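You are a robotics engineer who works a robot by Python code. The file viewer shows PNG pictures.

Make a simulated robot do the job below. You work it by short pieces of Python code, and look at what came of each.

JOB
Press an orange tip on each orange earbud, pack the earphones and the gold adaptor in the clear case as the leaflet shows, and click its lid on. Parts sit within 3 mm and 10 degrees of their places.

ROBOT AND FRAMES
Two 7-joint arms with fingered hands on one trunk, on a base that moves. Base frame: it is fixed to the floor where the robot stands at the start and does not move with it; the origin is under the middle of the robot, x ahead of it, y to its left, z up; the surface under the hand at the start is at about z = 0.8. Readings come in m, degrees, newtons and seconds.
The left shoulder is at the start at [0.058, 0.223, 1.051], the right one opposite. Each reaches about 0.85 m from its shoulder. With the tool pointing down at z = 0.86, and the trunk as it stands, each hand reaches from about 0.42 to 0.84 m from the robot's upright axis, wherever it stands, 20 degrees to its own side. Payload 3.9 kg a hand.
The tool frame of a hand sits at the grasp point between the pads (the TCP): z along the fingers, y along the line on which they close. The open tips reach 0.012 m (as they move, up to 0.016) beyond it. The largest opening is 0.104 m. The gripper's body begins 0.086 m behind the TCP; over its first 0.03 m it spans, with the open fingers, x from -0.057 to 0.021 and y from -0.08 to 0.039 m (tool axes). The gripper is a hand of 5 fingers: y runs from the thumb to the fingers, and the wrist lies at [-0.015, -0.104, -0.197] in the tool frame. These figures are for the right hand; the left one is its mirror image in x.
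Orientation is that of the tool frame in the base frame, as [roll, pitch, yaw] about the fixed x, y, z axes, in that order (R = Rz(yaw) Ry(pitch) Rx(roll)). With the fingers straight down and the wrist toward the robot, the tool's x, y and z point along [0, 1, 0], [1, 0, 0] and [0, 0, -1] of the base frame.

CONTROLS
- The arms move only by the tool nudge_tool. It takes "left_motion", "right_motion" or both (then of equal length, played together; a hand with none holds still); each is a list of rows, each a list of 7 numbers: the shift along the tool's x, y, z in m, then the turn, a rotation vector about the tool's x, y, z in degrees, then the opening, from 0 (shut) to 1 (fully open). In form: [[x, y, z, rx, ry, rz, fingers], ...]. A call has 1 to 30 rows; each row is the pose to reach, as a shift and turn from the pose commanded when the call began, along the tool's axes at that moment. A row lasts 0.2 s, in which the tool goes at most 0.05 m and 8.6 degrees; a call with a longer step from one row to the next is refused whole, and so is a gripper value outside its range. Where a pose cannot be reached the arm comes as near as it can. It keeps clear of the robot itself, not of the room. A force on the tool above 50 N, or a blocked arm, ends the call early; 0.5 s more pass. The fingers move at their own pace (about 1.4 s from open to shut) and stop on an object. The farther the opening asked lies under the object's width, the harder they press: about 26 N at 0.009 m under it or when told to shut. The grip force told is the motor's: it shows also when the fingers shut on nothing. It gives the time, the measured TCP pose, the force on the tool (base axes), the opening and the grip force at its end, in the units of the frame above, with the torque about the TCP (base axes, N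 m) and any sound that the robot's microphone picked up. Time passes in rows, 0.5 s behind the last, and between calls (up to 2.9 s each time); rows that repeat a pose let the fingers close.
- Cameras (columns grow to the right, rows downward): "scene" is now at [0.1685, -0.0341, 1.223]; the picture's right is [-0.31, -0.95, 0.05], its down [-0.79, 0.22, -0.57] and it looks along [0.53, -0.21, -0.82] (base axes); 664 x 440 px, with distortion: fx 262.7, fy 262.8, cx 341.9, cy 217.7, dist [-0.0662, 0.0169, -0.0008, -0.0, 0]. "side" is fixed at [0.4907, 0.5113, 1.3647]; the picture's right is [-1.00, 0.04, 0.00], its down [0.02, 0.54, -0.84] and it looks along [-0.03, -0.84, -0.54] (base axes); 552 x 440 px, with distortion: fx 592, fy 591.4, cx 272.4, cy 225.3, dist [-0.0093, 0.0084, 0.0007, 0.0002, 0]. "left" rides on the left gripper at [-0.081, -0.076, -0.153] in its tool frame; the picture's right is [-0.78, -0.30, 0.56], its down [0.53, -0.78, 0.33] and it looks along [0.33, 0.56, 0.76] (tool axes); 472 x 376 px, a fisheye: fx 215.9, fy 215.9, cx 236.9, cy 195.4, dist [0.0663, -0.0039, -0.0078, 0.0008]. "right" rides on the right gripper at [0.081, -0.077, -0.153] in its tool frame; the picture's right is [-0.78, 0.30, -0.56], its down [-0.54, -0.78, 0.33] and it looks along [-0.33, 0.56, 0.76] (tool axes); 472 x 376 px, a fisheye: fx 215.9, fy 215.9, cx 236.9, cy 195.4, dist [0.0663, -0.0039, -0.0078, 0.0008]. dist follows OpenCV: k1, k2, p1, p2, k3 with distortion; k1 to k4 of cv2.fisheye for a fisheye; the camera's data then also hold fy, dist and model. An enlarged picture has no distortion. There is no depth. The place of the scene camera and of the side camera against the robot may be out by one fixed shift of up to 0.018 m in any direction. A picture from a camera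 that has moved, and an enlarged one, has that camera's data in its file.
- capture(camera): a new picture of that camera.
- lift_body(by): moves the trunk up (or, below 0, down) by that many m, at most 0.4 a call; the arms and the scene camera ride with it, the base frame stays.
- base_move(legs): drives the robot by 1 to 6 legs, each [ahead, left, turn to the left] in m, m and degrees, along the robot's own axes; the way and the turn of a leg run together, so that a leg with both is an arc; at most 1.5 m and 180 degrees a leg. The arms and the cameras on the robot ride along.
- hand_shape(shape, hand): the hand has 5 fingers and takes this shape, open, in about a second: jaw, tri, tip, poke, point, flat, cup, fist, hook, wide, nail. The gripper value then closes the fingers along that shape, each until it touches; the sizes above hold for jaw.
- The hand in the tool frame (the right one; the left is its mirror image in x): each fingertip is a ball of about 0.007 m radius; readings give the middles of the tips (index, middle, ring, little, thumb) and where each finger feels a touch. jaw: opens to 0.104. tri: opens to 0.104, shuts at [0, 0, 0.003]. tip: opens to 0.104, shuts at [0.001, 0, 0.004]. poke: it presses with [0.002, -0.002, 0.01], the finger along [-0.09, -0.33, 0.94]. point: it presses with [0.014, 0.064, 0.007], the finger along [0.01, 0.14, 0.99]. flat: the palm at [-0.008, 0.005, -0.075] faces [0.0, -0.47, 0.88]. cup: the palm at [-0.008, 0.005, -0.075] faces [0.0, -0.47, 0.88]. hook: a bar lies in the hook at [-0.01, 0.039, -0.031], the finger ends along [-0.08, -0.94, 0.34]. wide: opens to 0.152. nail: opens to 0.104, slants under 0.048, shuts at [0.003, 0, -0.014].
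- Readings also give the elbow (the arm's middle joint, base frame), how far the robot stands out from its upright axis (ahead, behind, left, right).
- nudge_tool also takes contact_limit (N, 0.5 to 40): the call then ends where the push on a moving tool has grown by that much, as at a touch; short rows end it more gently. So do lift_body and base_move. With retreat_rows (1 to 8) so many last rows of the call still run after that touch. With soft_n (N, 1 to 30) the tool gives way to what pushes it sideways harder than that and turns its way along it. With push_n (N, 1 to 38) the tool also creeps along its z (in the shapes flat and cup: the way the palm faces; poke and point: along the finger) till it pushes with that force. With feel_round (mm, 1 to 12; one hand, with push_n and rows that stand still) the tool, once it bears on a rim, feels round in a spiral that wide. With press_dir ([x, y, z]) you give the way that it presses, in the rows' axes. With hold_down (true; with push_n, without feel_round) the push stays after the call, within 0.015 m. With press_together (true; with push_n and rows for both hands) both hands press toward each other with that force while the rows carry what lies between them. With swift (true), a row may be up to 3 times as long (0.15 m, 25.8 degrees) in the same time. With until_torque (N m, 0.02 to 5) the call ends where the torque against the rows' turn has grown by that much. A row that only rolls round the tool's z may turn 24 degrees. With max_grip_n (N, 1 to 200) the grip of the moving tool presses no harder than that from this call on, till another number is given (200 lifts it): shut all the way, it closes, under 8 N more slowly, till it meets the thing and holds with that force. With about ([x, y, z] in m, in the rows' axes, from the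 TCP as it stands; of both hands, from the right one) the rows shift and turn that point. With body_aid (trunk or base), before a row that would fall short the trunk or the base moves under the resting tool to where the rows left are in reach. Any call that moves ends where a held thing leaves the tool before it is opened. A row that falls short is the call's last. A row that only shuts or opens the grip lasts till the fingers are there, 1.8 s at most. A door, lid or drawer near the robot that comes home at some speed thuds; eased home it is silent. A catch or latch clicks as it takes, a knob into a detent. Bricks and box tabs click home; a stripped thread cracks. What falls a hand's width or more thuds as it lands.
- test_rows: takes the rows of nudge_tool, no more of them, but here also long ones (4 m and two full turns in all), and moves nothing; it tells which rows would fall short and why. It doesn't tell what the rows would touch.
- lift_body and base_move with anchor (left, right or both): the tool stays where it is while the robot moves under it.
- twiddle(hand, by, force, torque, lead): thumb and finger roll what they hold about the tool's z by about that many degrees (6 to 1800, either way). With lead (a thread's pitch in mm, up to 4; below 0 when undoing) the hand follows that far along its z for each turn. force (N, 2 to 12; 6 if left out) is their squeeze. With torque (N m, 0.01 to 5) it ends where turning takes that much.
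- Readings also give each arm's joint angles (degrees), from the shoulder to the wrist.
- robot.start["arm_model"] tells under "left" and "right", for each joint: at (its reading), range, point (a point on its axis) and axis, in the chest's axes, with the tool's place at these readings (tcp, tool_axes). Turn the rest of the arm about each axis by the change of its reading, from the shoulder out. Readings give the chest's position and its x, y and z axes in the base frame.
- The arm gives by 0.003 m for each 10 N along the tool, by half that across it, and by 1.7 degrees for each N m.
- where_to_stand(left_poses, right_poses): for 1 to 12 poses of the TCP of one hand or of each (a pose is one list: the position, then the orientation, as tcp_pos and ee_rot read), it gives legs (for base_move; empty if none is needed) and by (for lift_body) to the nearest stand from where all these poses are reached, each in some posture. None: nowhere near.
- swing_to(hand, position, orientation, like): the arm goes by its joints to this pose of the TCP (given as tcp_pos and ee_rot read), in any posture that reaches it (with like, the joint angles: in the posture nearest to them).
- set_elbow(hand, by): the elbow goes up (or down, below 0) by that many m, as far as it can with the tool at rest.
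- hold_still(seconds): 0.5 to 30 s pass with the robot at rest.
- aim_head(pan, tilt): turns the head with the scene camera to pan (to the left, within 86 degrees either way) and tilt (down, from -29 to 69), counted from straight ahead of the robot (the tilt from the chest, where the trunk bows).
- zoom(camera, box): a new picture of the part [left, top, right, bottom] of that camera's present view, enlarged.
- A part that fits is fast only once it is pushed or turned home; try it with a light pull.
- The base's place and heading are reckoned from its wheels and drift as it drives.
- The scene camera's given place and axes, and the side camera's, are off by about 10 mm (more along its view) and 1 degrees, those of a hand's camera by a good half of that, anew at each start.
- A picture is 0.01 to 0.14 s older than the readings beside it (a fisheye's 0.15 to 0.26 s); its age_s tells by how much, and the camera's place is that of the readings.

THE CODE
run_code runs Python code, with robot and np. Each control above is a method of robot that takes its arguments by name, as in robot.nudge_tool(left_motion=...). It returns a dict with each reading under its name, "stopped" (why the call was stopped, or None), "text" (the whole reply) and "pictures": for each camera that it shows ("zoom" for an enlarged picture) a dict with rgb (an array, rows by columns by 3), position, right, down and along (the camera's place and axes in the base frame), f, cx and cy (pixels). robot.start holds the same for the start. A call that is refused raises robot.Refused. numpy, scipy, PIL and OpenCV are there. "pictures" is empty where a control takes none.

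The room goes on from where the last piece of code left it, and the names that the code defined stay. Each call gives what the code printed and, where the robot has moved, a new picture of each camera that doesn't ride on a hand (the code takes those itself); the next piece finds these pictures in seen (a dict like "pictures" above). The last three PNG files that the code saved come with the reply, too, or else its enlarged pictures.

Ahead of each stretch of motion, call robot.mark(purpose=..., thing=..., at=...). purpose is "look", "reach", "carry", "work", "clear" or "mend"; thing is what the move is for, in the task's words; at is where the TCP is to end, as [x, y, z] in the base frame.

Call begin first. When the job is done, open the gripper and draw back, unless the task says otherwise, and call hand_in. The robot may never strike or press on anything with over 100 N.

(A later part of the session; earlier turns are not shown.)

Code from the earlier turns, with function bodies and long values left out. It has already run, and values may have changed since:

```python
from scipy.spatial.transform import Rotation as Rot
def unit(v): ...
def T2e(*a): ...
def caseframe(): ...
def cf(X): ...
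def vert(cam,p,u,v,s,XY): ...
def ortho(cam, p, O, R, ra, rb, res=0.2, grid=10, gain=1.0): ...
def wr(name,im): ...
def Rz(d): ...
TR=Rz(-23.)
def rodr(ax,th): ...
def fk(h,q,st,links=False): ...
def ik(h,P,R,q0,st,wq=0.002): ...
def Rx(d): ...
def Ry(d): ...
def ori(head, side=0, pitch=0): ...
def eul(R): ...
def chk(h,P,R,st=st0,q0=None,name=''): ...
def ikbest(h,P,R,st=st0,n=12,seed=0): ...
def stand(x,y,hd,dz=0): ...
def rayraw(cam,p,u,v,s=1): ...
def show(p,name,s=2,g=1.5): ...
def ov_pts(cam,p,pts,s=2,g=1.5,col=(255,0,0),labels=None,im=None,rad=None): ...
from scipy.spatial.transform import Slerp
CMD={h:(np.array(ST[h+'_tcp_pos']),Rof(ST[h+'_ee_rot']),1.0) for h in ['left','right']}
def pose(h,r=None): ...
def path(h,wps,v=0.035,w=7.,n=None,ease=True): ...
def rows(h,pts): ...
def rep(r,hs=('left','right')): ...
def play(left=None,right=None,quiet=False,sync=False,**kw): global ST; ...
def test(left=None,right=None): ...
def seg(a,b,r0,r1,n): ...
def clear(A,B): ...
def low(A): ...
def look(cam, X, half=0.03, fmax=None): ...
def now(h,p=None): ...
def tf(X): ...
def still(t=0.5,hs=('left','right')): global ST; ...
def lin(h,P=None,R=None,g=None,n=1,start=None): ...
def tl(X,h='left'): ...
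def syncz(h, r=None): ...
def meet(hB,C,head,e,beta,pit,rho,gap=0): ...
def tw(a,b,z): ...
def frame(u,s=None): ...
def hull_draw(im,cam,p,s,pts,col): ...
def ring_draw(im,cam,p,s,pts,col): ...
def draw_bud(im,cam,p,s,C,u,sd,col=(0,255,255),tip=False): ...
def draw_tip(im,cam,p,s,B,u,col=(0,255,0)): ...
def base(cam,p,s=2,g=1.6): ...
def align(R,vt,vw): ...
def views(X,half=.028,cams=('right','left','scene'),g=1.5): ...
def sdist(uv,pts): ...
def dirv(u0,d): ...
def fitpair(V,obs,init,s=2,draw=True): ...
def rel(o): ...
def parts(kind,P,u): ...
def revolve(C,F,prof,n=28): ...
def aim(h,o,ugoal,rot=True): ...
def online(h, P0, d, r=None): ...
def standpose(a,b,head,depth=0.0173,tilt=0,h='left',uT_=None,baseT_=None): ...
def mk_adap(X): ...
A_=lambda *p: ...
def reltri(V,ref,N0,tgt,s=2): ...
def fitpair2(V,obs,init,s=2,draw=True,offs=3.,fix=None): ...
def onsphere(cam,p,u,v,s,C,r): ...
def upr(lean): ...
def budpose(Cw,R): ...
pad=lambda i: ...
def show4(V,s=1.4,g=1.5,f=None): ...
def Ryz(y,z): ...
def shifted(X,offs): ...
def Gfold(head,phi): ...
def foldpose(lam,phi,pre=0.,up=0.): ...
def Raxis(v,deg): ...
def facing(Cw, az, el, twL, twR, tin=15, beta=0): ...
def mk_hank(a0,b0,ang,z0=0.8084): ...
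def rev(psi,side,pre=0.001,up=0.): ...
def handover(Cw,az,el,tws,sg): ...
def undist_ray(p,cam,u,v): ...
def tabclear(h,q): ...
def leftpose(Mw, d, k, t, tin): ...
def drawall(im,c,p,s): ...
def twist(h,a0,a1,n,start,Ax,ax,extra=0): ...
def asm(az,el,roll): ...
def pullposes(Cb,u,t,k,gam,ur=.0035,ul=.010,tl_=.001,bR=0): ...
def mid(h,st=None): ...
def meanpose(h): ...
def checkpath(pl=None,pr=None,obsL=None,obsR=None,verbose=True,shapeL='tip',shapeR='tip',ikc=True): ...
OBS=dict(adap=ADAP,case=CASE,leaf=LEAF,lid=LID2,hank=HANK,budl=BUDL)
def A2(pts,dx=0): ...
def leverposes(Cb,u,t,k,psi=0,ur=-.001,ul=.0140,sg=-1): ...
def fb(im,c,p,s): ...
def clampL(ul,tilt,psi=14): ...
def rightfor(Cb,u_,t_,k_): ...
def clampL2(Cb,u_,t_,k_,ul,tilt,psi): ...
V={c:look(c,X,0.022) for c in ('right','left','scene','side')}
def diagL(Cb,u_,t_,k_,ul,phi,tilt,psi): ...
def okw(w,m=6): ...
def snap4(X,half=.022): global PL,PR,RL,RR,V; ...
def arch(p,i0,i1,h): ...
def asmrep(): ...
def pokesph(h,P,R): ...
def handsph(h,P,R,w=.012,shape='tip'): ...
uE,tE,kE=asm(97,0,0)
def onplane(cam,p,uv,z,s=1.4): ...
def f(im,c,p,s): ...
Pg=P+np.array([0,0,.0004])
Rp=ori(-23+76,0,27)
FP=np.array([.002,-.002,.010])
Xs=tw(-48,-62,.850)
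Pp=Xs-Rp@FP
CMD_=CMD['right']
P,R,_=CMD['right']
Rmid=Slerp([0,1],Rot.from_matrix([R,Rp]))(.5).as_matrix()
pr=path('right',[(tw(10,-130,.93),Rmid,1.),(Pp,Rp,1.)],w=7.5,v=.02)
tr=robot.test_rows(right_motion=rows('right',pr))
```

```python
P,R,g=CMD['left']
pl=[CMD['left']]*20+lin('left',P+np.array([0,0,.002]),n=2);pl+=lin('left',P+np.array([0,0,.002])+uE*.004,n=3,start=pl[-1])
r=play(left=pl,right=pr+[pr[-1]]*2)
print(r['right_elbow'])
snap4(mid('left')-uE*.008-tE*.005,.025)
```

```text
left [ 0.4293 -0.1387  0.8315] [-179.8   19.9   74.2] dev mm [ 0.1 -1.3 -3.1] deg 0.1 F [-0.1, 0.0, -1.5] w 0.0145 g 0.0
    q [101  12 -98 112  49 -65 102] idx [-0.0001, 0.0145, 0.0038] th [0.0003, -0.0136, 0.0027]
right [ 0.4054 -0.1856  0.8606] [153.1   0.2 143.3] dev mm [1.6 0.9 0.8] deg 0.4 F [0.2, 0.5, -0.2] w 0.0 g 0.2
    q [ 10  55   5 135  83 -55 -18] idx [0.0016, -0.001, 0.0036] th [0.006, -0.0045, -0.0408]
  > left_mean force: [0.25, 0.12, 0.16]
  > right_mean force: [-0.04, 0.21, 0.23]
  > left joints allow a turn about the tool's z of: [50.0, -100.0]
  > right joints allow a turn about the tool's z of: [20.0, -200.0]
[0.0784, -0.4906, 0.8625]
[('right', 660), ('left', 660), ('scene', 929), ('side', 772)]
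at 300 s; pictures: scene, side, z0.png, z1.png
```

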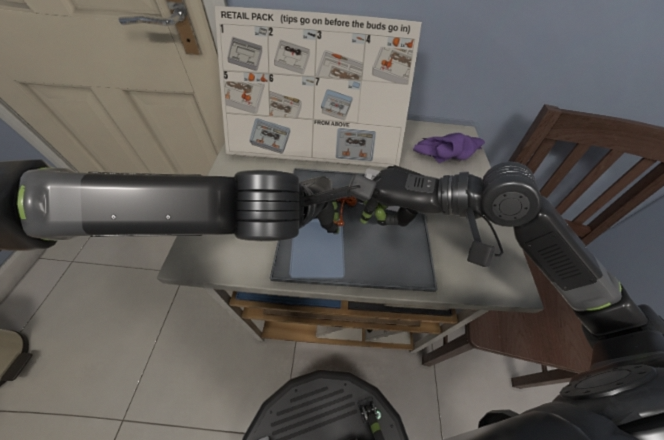

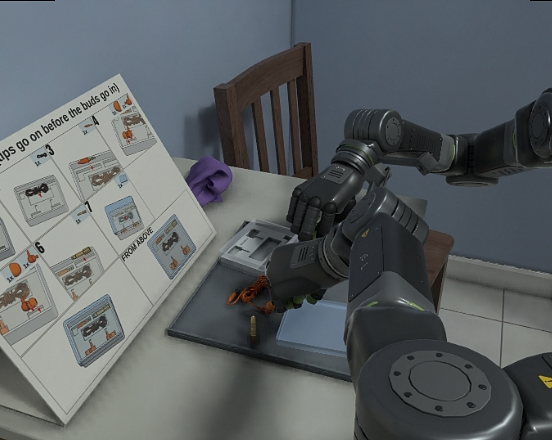

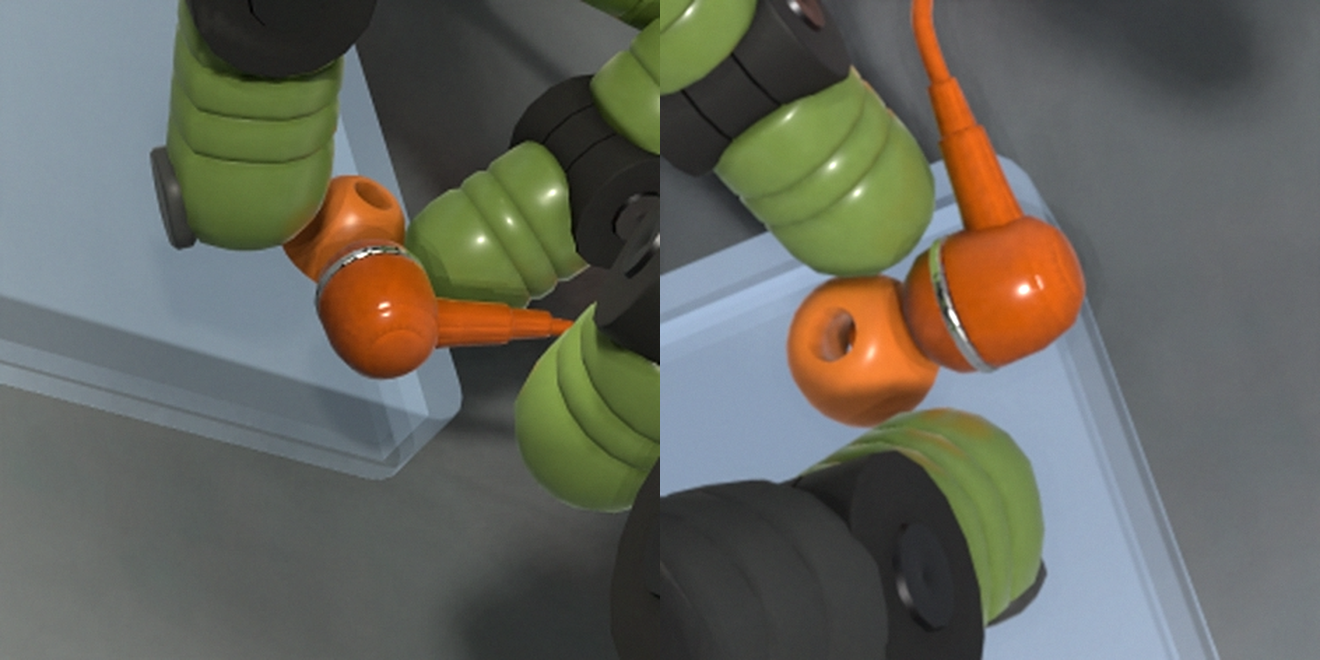

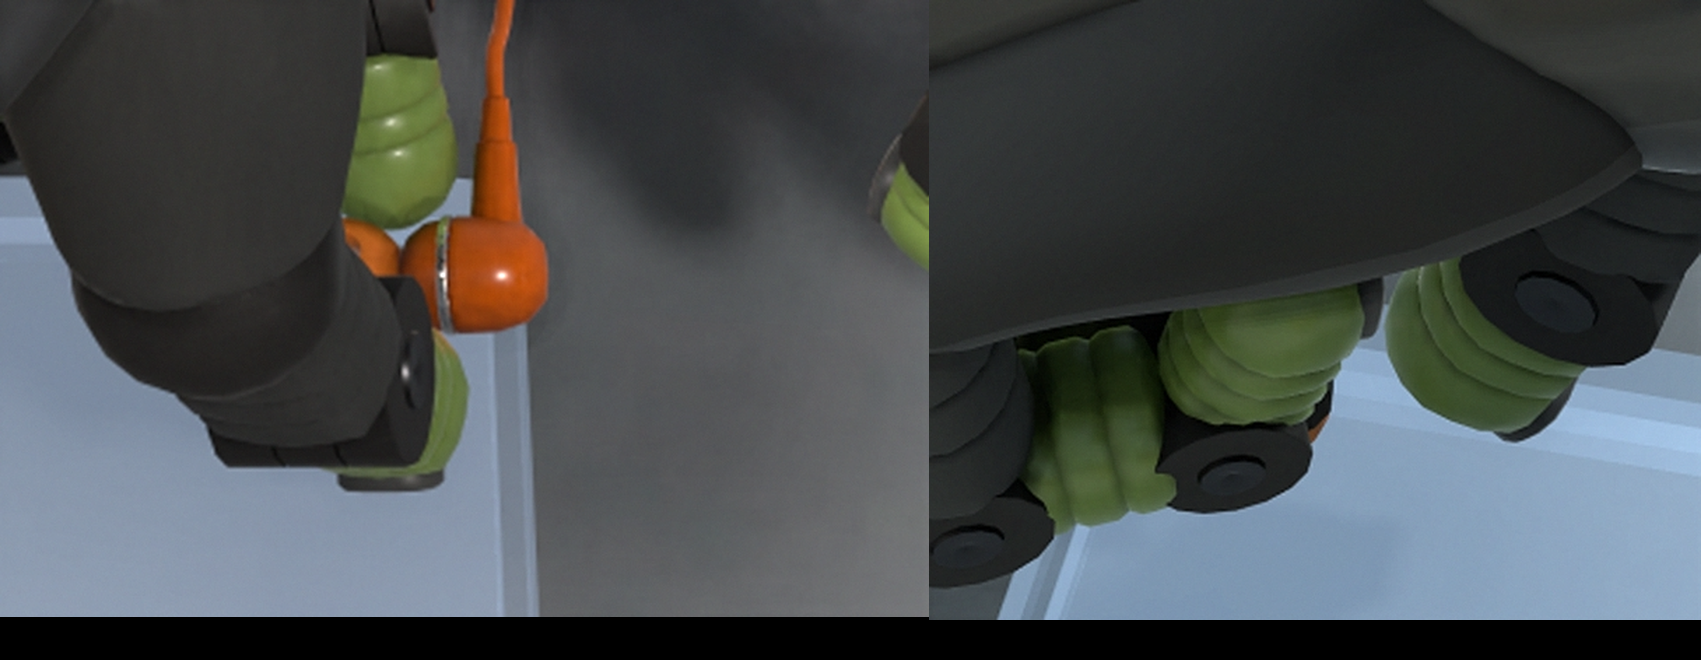

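```python
obs={('tip','right'):{'sil':A2([(350,175),(332,180),(380,183),(400,205),(404,235),(285,247),(298,268),(316,281)]),'hole':A2([(373,195)])[0]},
('bud','right'):{'body':A2([(317,295),(322,330),(345,365),(380,379),(412,368),(432,345),(430,280),(410,255)]),'ring':A2([(320,290),(340,262),(370,250),(400,250)])},
('tip','left'):{'sil':A2([(850,277),(820,288),(797,315),(788,355),(800,392),(830,418),(870,427),(905,412),(930,385),(895,280)],660),'hole':A2([(836,335)],660)[0]},
('bud','left'):{'body':A2([(905,290),(912,262),(940,238),(1030,216),(1060,232),(1080,262),(1084,295),(1070,325),(1035,350),(990,370),(950,368),(915,340)],660),'ring':A2([(936,250),(943,295),(960,335),(985,366)],660)},
('bud','scene'):{'body':A2([(405,250),(415,228),(440,217),(500,220),(530,229),(545,255),(547,290),(535,315),(505,329),(455,333)]),'ring':A2([(443,225),(442,270),(445,320)])},
('tip','scene'):{'sil':A2([(345,216),(375,225),(395,245)])}}
C0=tw(-38,-21,.8252)
o19=fitpair2(V,obs,{'tip':(C0+uE*.0125-tE*.004,tE),'bud':(C0,uE)},s=1.4,offs=1.5)
B,t=o19['tip'];C,u=o19['bud'];k=unit(np.cross(u,t));tp=np.cross(k,u);asmrep();print('tip base',tf(B),'t',TR.T@t)
for z in (.818,.8195):
    print(z,'scene',[tf(onplane('scene',V['scene'],q,z))[:2] for q in ((528,350),(539,610))],'left',[tf(onplane('left',V['left'],(q[0]-660,q[1]),z))[:2] for q in ((1093,325),(1215,650))],'right',[tf(onplane('right',V['right'],q,z))[:2] for q in ((410,412),(5,297))])
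def f(im,c,p,s):
    draw_tip(im,c,p,s,B,t);draw_bud(im,c,p,s,C,u,k);fb(im,c,p,s)
show4(V,f=f)
```

```text
rms 1.21 offsets [[0.7, -0.7], [1.2, 0.6], [0.7, -0.2], [0.0, 0.0]] scale % [-1.4 -3.1]
kink 89.21158811706397 base in (u,t,k) [11.9894 -4.7405  0.6497]
right u [0.3437 0.8153 0.4661] t [ 0.1576  0.4523 -0.8778] balls in asm [array([-42.6,  30.7,  -9.8]), array([-64.7,  69.1, -16.3])]
left u [ 0.9546  0.0095 -0.2976] t [-0.2797 -0.1495 -0.9484] balls in asm [array([ 8.2,  0.3, 12.4]), array([  8.7,   5.4, -15.3])]
az/el/roll 96.50260897084911 -2.5752844285553262 -8.578335357463324 [-38.3 -20.1  11.9]
tip base [-38.3  -8.2   6.8] t [-0.1548  0.0409  0.9871]
0.818 scene [array([-40.6, -26.6]), array([-69.3, -30.1])] left [array([-40.8, -27. ]), array([-67.6, -30.5])] right [array([-27.9, -21.8]), array([-73.9, -27.4])]
0.8195 scene [array([-41.6, -26.6]), array([-70.2, -30.1])] left [array([-41.4, -27.2]), array([-68. , -30.7])] right [array([-29.4, -23.6]), array([-74.9, -29.1])]
[('right', 660), ('left', 660), ('scene', 929), ('side', 772)]
at 303 s; pictures: z0.png, z1.png
```

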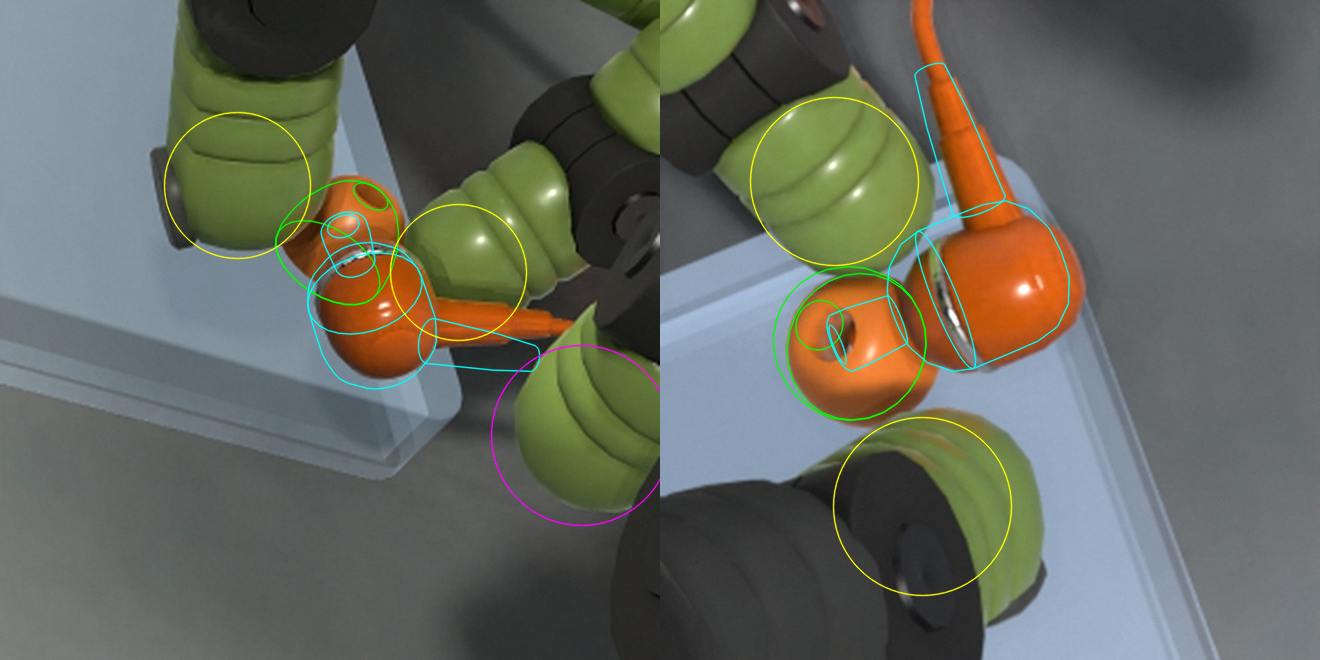

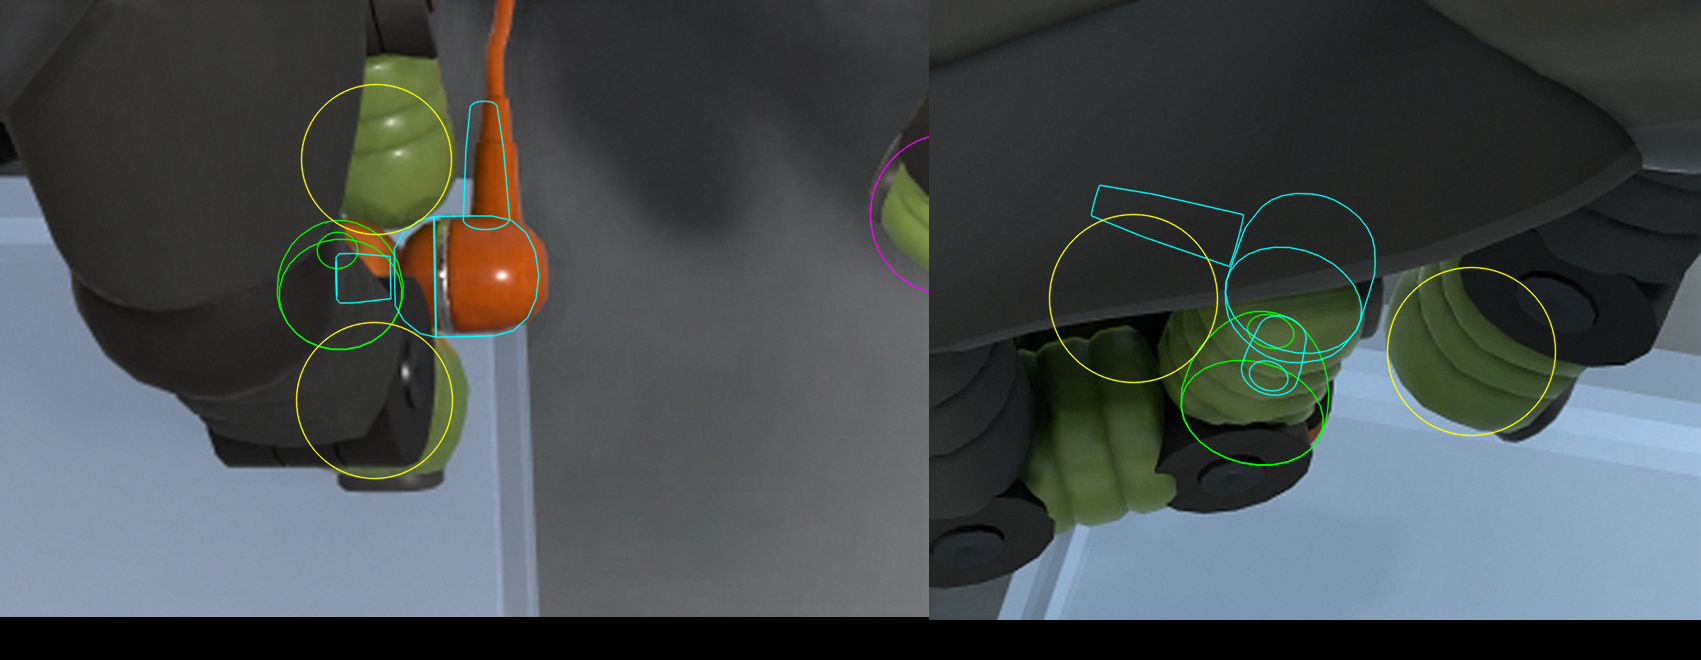

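```python
P,R,g=CMD['left'];Pg=P+uE*.0048+kE*.0015+np.array([0,0,.0008])
pl=lin('left',Pg,R,g,n=2)+[(Pg,R,0.)]*5
r=play(left=pl,max_grip_n=1.5)
snap4(mid('left')-uE*.008-tE*.005,.025)
print('mid',tf(mid('left')))
```

```text
left [ 0.4326 -0.1349  0.8342] [-179.8   20.    74.3] dev mm [ 0.6 -1.7 -1.2] deg 0.2 F [0.4, -0.3, 2.6] w 0.0 g 1.2
    q [101  12 -98 112  50 -64 102] idx [-0.0021, 0.004, 0.0043] th [0.0005, -0.0119, 0.0029]
  > left_mean force: [0.52, 0.0, 1.71]
  > left_touch: [[0.0013, -0.0004, 0.007], -, -, -, [0.0024, -0.0072, 0.0057]]
  > right_mean force: [-0.09, 0.01, -0.09]
  > left joints allow a turn about the tool's z of: [50.0, -110.0]
[('right', 660), ('left', 660), ('scene', 929), ('side', 772)]
mid [-43.3  -7.1  18.4]
at 309 s; pictures: scene, side, z0.png, z1.png
```

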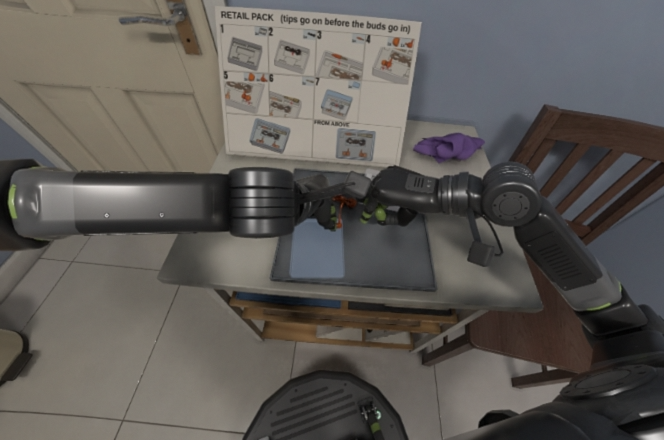

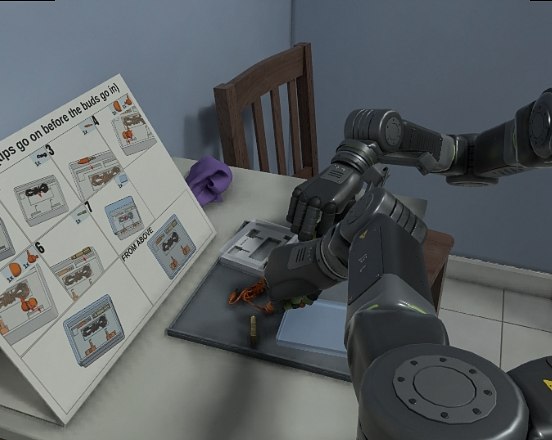

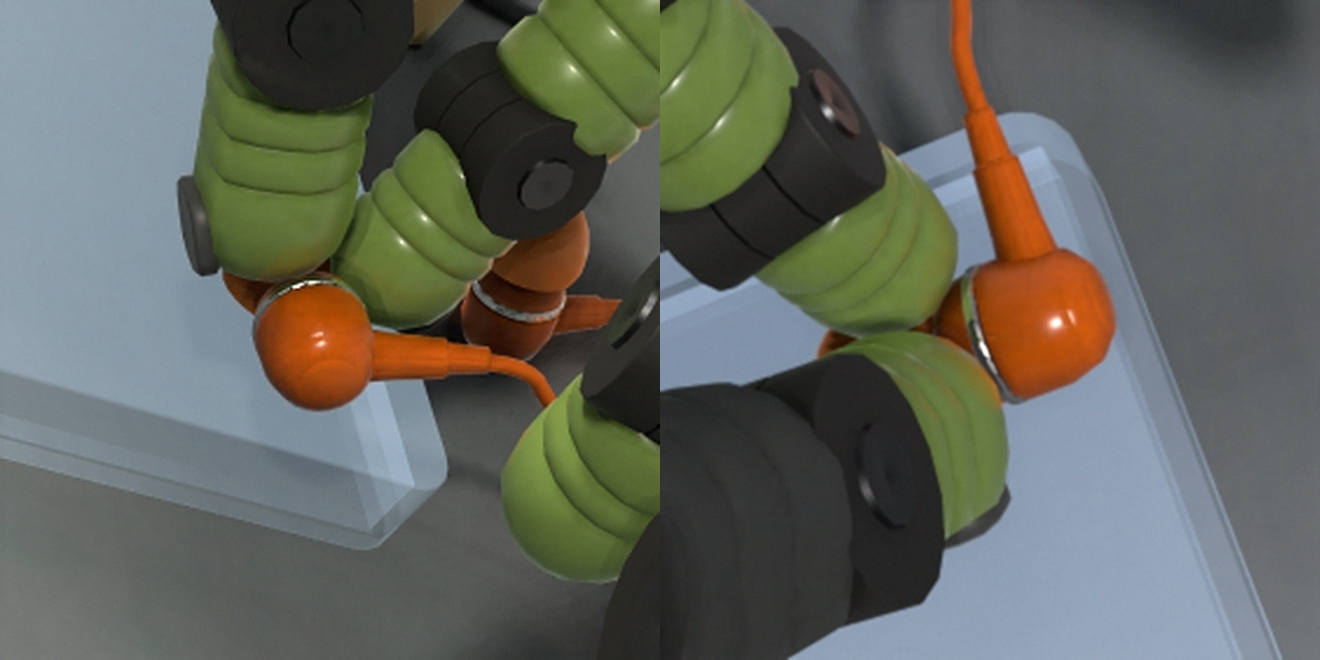

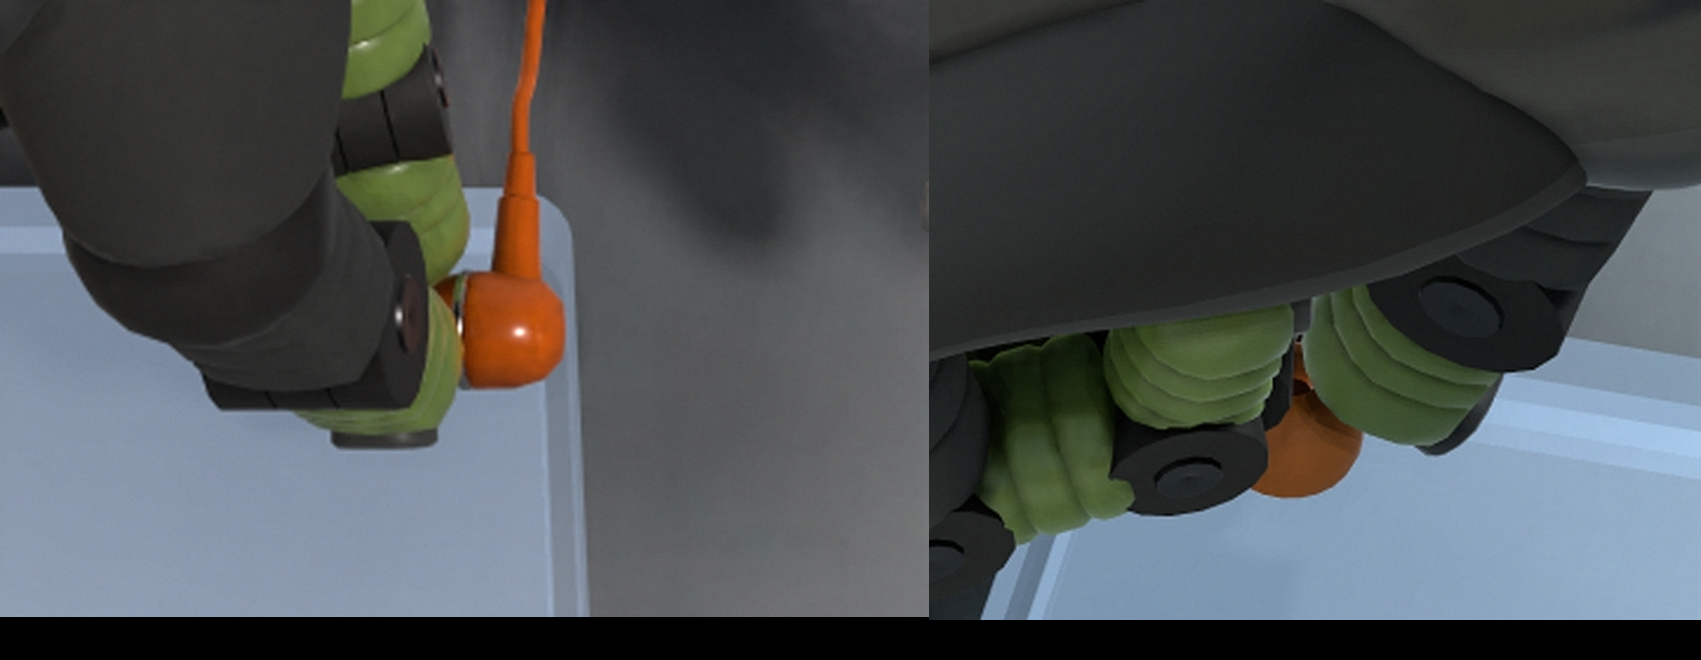

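```python
Tc=tw(-42.7,-5.6,.8207)   # tip base centre
RLv=pullposes(Tc,uE,tE,kE,88)[1]
MB=np.array([-.0008,-.0012,.0036])
Mg=Tc+uE*.0045+tE*(.003+.0105+.0045)
Pg=Mg-RLv@MB+np.array([0,.001,.001])
P,R,_=CMD['left']
pl=[(P+np.array([0,0,.003]),R,.04),(P+np.array([0,0,.006]),R,.06)];pl+=lin('left',Pg,RLv,0.,n=4,start=pl[-1]);pl+=[pl[-1]]*3
w=checkpath(pl,None,OBS,OBS,shapeR='poke')
if okw(w,3):
    r=play(left=pl,max_grip_n=8)
    snap4(Tc-uE*.006+tE*.005,.025);print('mid',tf(mid('left')))
```

```text
9 rows {'l-adap': (20.4, 0), 'l-case': (69.7, 0), 'l-leaf': (157.1, 0), 'l-lid': (9.0, 0), 'l-hank': (48.9, 0), 'l-budl': (21.3, 0), 'l-low': (19.4, 0), 'l-ikerr': (-0.0, 8), 'l-margin': (25.5, 8), 'l-tab': (168.0, 1), 'hands': (31.5, 5)} {'left': [108, 2, -98, 106, 58, -79, 94], 'right': [10, 55, 5, 135, 83, -55, -17]}
left [ 0.4332 -0.1289  0.842 ] [179.8   2.   73.9] dev mm [-0.3 -1.5 -1.3] deg 0.2 F [0.1, -0.2, -0.1] w 0.0 g 7.9
    q [ 109    2 -100  107   58  -77   96] idx [-0.0022, 0.0012, 0.0029] th [0.0008, -0.0084, 0.0033]
  > left_mean force: [-0.24, -0.08, 0.19]
  > right_mean force: [0.14, 0.35, 0.16]
  > left joints allow a turn about the tool's z of: [180.0, -90.0]
[('right', 660), ('left', 660), ('scene', 929), ('side', 772)]
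mid [-45.   -0.9  25.9]
at 311 s; pictures: scene, side, z0.png, z1.png
```

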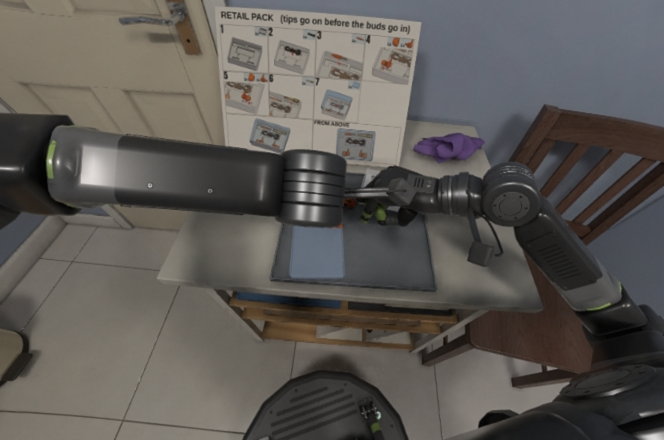

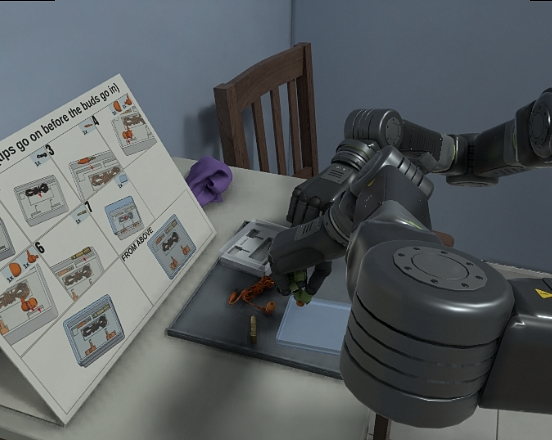

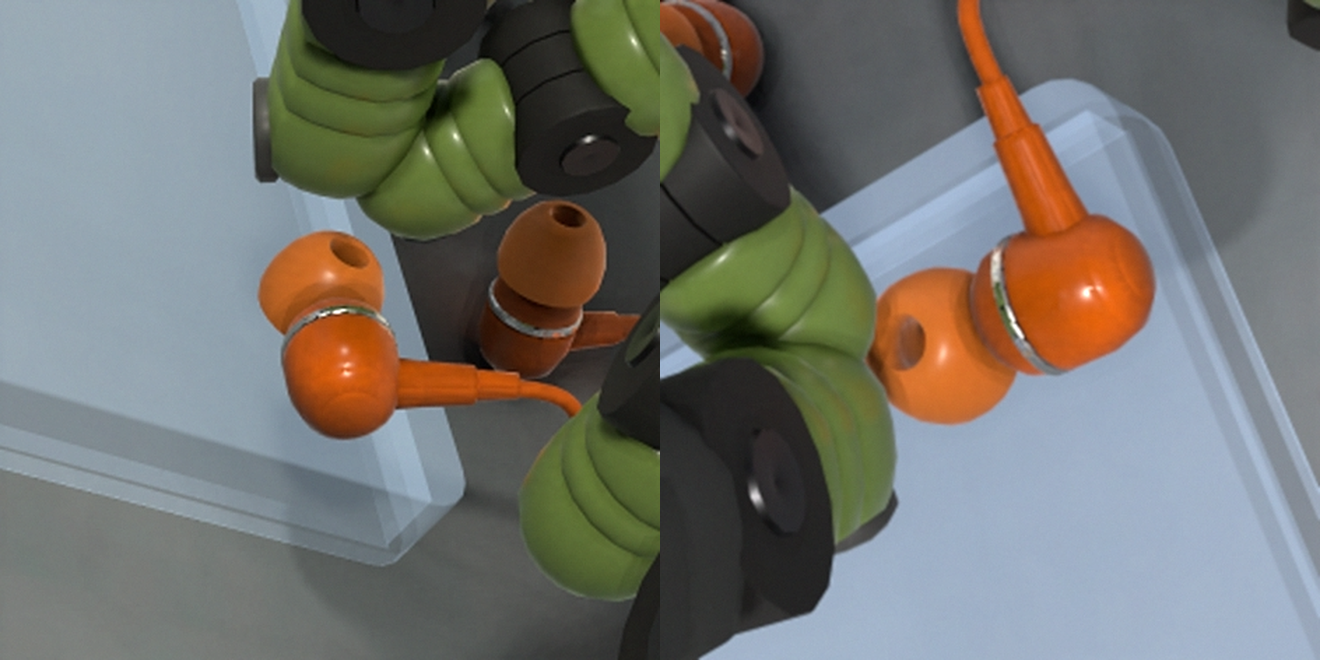

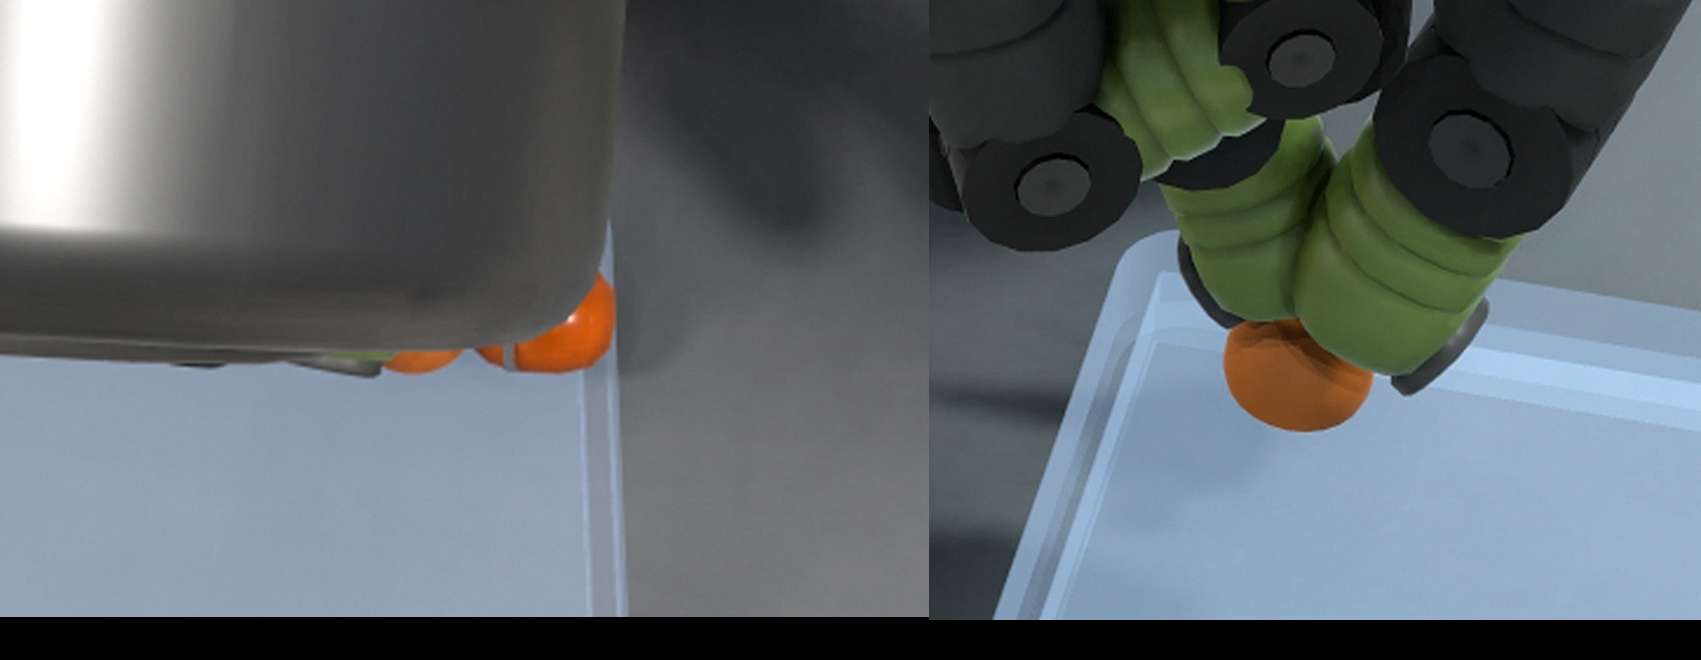

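```python
obs={('tip','right'):{'sil':A2([(335,231),(305,236),(275,258),(260,290),(265,318),(282,334),(362,240),(380,265),(383,300)]),'hole':A2([(349,251)])[0]},
('bud','right'):{'body':A2([(282,350),(286,390),(305,425),(345,438),(380,425),(396,398),(392,335),(372,310)]),'ring':A2([(285,345),(305,318),(340,310),(375,316),(392,335)])},
('tip','left'):{'sil':A2([(945,268),(910,275),(882,300),(890,395),(915,416),(950,423),(985,412),(1010,385),(970,272)],660),'hole':A2([(906,342)],660)[0]},
('bud','left'):{'body':A2([(973,295),(980,262),(1005,240),(1095,214),(1125,226),(1148,258),(1153,295),(1140,325),(1100,355),(1065,373),(1020,372),(985,338)],660),'ring':A2([(1000,252),(1002,300),(1020,342),(1050,370)],660)},
('tip','side'):{'sil':A2([(1224,360),(1232,395),(1260,422),(1305,432),(1345,420),(1368,395),(1372,375),(1235,330)],929)},
('bud','scene'):{'body':A2([(485,360),(520,372),(570,372),(600,358),(615,325),(612,290)]),'ring':A2([(508,355)])},
('tip','scene'):{'sil':A2([(385,365),(415,374),(455,358)])}}
C0=tw(-42,-18.5,.8259)
o20=fitpair2(V,obs,{'tip':(C0+uE*.0125-tE*.004,tE),'bud':(C0,uE)},s=1.4,offs=1.5)
B,t=o20['tip'];C,u=o20['bud'];k=unit(np.cross(u,t));tp=np.cross(k,u);asmrep();print('tip base',tf(B),'t',TR.T@t,'mid-left rel tip base',np.array([uE,tE,kE])@(mid('left')-B)*1e3)
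z=.8203
print('scene',[tf(onplane('scene',V['scene'],q,z))[:2] for q in ((616,360),(628,610))],'left',[tf(onplane('left',V['left'],(q[0]-660,q[1]),z))[:2] for q in ((1165,275),(1318,625))],'right',[tf(onplane('right',V['right'],q,z))[:2] for q in ((410,498),(5,382))],'side',[tf(onplane('side',V['side'],(q[0]-929,q[1]),z))[:2] for q in ((1510,279),(1695,305))])
def f(im,c,p,s):
    draw_tip(im,c,p,s,B,t);draw_bud(im,c,p,s,C,u,k);fb(im,c,p,s)
show4(V,f=f)
```

```text
rms 0.87 offsets [[0.1, -0.7], [0.3, 0.2], [0.9, 0.3], [0.5, 0.1]] scale % [ 0.2 -4. ]
kink 94.91619174257592 base in (u,t,k) [12.3085 -3.263   0.0254]
right u [0.212  0.8453 0.4905] t [ 0.1809  0.3797 -0.9073] balls in asm [array([-46.4,  29.1,   1.2]), array([-70.2,  66.9,  -0.7])]
left u [0.9893 0.1445 0.0198] t [-0.0389 -0.1924 -0.9805] balls in asm [array([15.9, 14.7,  4.7]), array([17.5, 16.2, -5.2])]
az/el/roll 88.62466021729428 -3.0082324030669025 -11.244480104317045 [-42.2 -18.5  11.7]
tip base [-41.2  -6.4   7.9] t [-0.195  -0.0296  0.9803] mid-left rel tip base [ 5.8264 18.0208 -3.1059]
scene [array([-43.1, -26.6]), array([-70.5, -30.1])] left [array([-42.1, -24.8]), array([-70.3, -28.7])] right [array([-30.5, -24.7]), array([-75.7, -30.1])] side [array([-53.5, -27. ]), array([-68.7, -29.4])]
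[('right', 660), ('left', 660), ('scene', 929), ('side', 772)]
at 311 s; pictures: z0.png, z1.png
```

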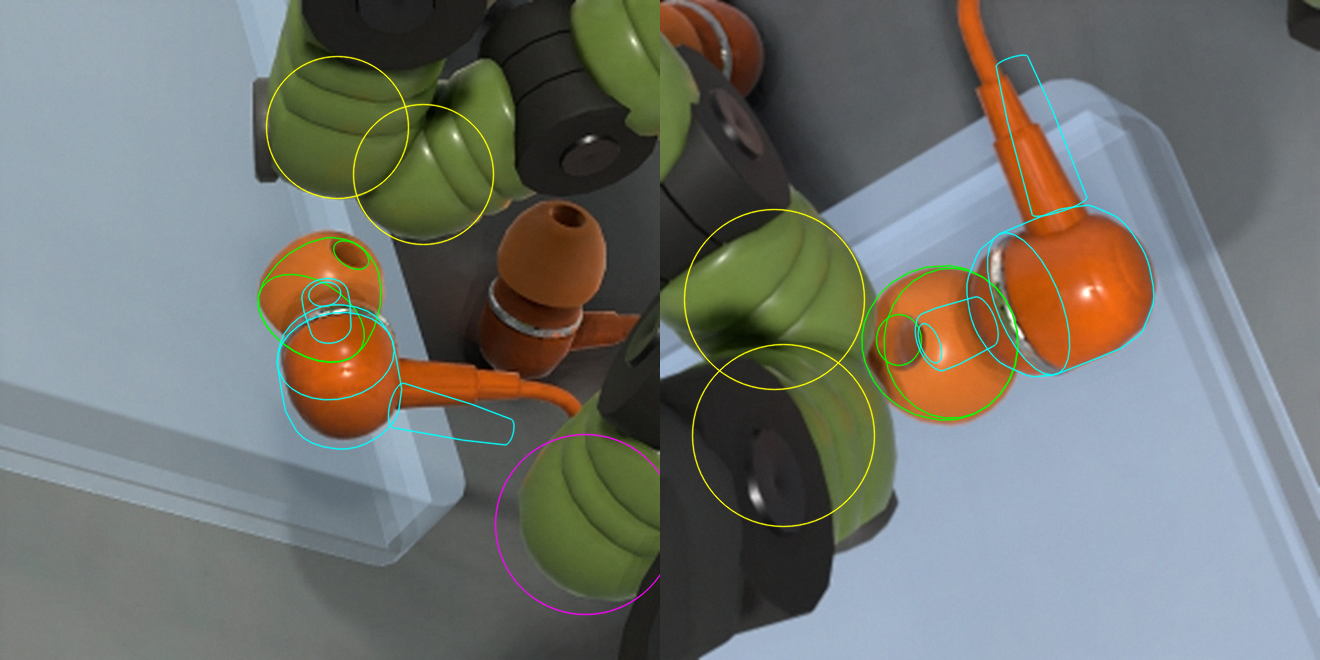

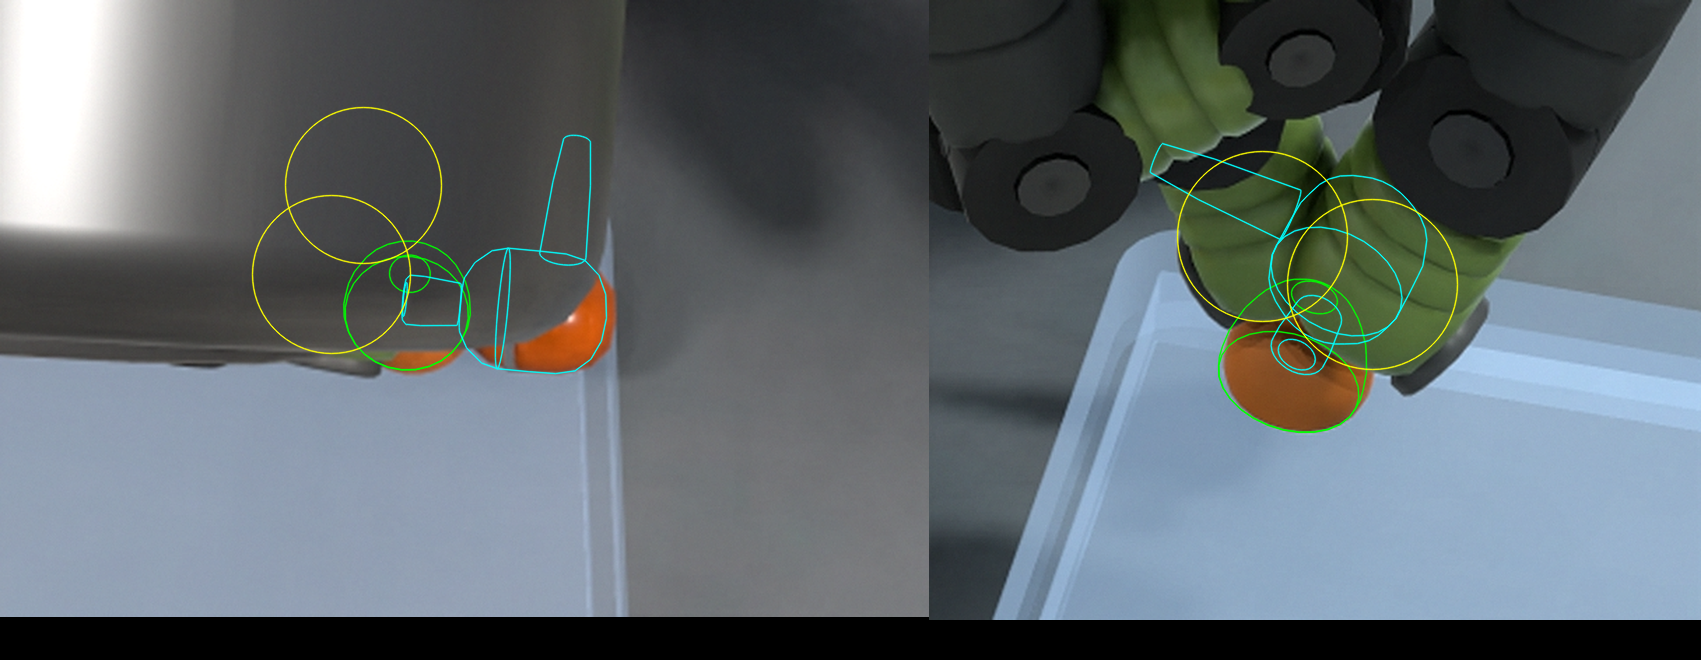

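```python
P,R,_=CMD['left'];Pg=P+kE*.0025-uE*.0013-tE*.002
pl=lin('left',Pg,R,0.,n=2);pl+=lin('left',Pg-tE*.0045,R,0.,n=9,start=pl[-1])
r=play(left=pl,contact_limit=0.8)
snap4(Tc-uE*.008+tE*.005,.025);print('mid rel tip base',np.array([uE,tE,kE])@(mid('left')-B)*1e3)
```

```text
left [ 0.4345 -0.1295  0.8356] [179.8   2.   74. ] dev mm [0. 0. 0.] deg 0.0 F [0.1, 0.7, 1.8] w 0.0 g 4.0
    q [ 108    2 -100  106   57  -77   96] idx [-0.0026, 0.0021, 0.0039] th [0.0008, -0.0084, 0.0033]
  > left joints allow a turn about the tool's z of: [180.0, -90.0]
  > stopped in row 10 (left hand): the force on the tool changed by as much as was asked; the commanded pose now lies on the row's line, as far along as the tool got
STOPPED stopped in row 10 (left hand): the force on the tool changed by as much as was asked; the commanded pose now lies on the row's line, as far along as the tool got
[('right', 660), ('left', 660), ('scene', 929), ('side', 772)]
mid rel tip base [ 5.4641 10.4281 -1.5014]
at 314 s; pictures: scene, side, z0.png, z1.png
```

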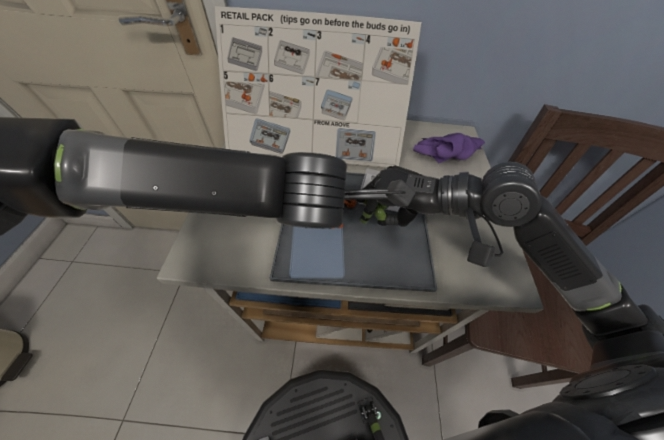

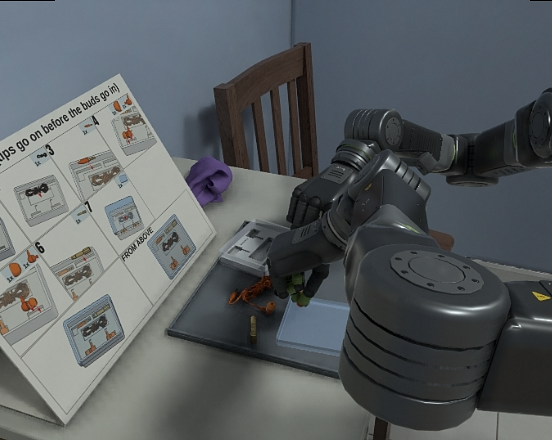

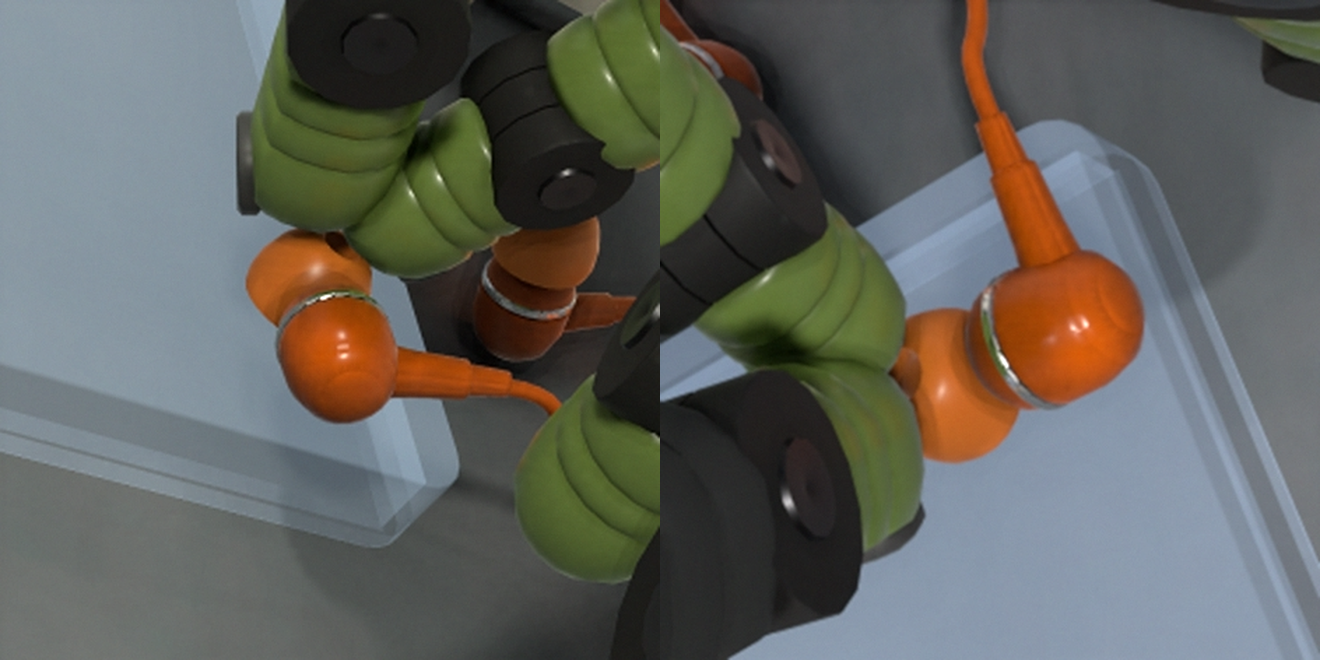

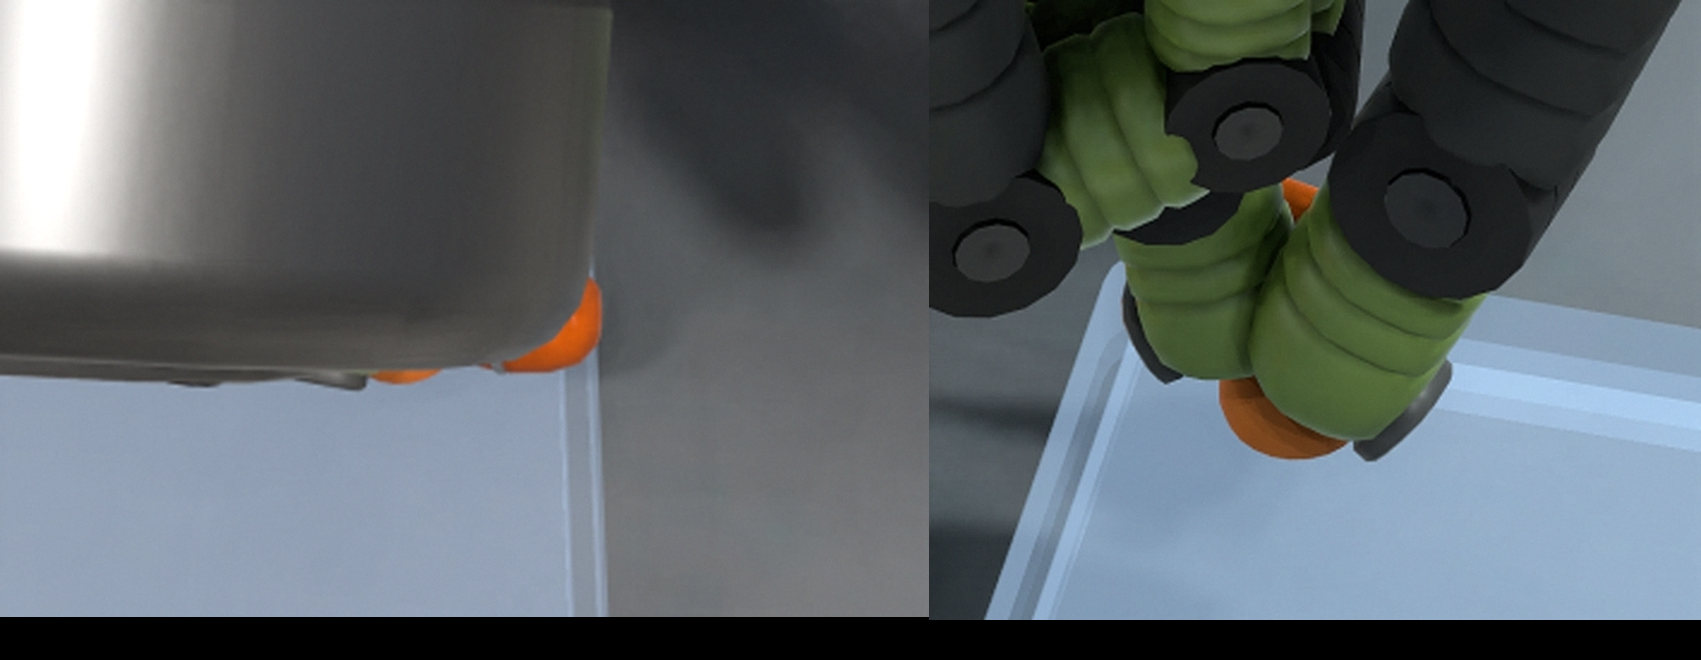

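```python
P,R,_=CMD['left']
pl=lin('left',P-uE*.008+tE*.0003,R,0.,n=5);pl+=[pl[-1]]*2
r=play(left=pl)
snap4(Tc-uE*.014+tE*.005,.025);print('mid rel tip base',np.array([uE,tE,kE])@(mid('left')-B)*1e3)
```

```text
left [ 0.4326 -0.1385  0.8357] [179.8   2.   74. ] dev mm [ 0.3 -1.3 -0.2] deg 0.0 F [0.2, 1.1, 0.3] w 0.0 g 4.0
    q [ 108    1 -100  105   57  -77   96] idx [-0.0024, 0.0009, 0.003] th [0.0008, -0.0084, 0.0033]
  > left_mean force: [0.45, 0.09, 0.12]
  > right_mean force: [0.37, 0.07, 0.46]
  > left joints allow a turn about the tool's z of: [170.0, -80.0]
[('right', 660), ('left', 660), ('scene', 929), ('side', 772)]
mid rel tip base [-3.26   12.4729  0.242 ]
at 316 s; pictures: scene, side, z0.png, z1.png
```

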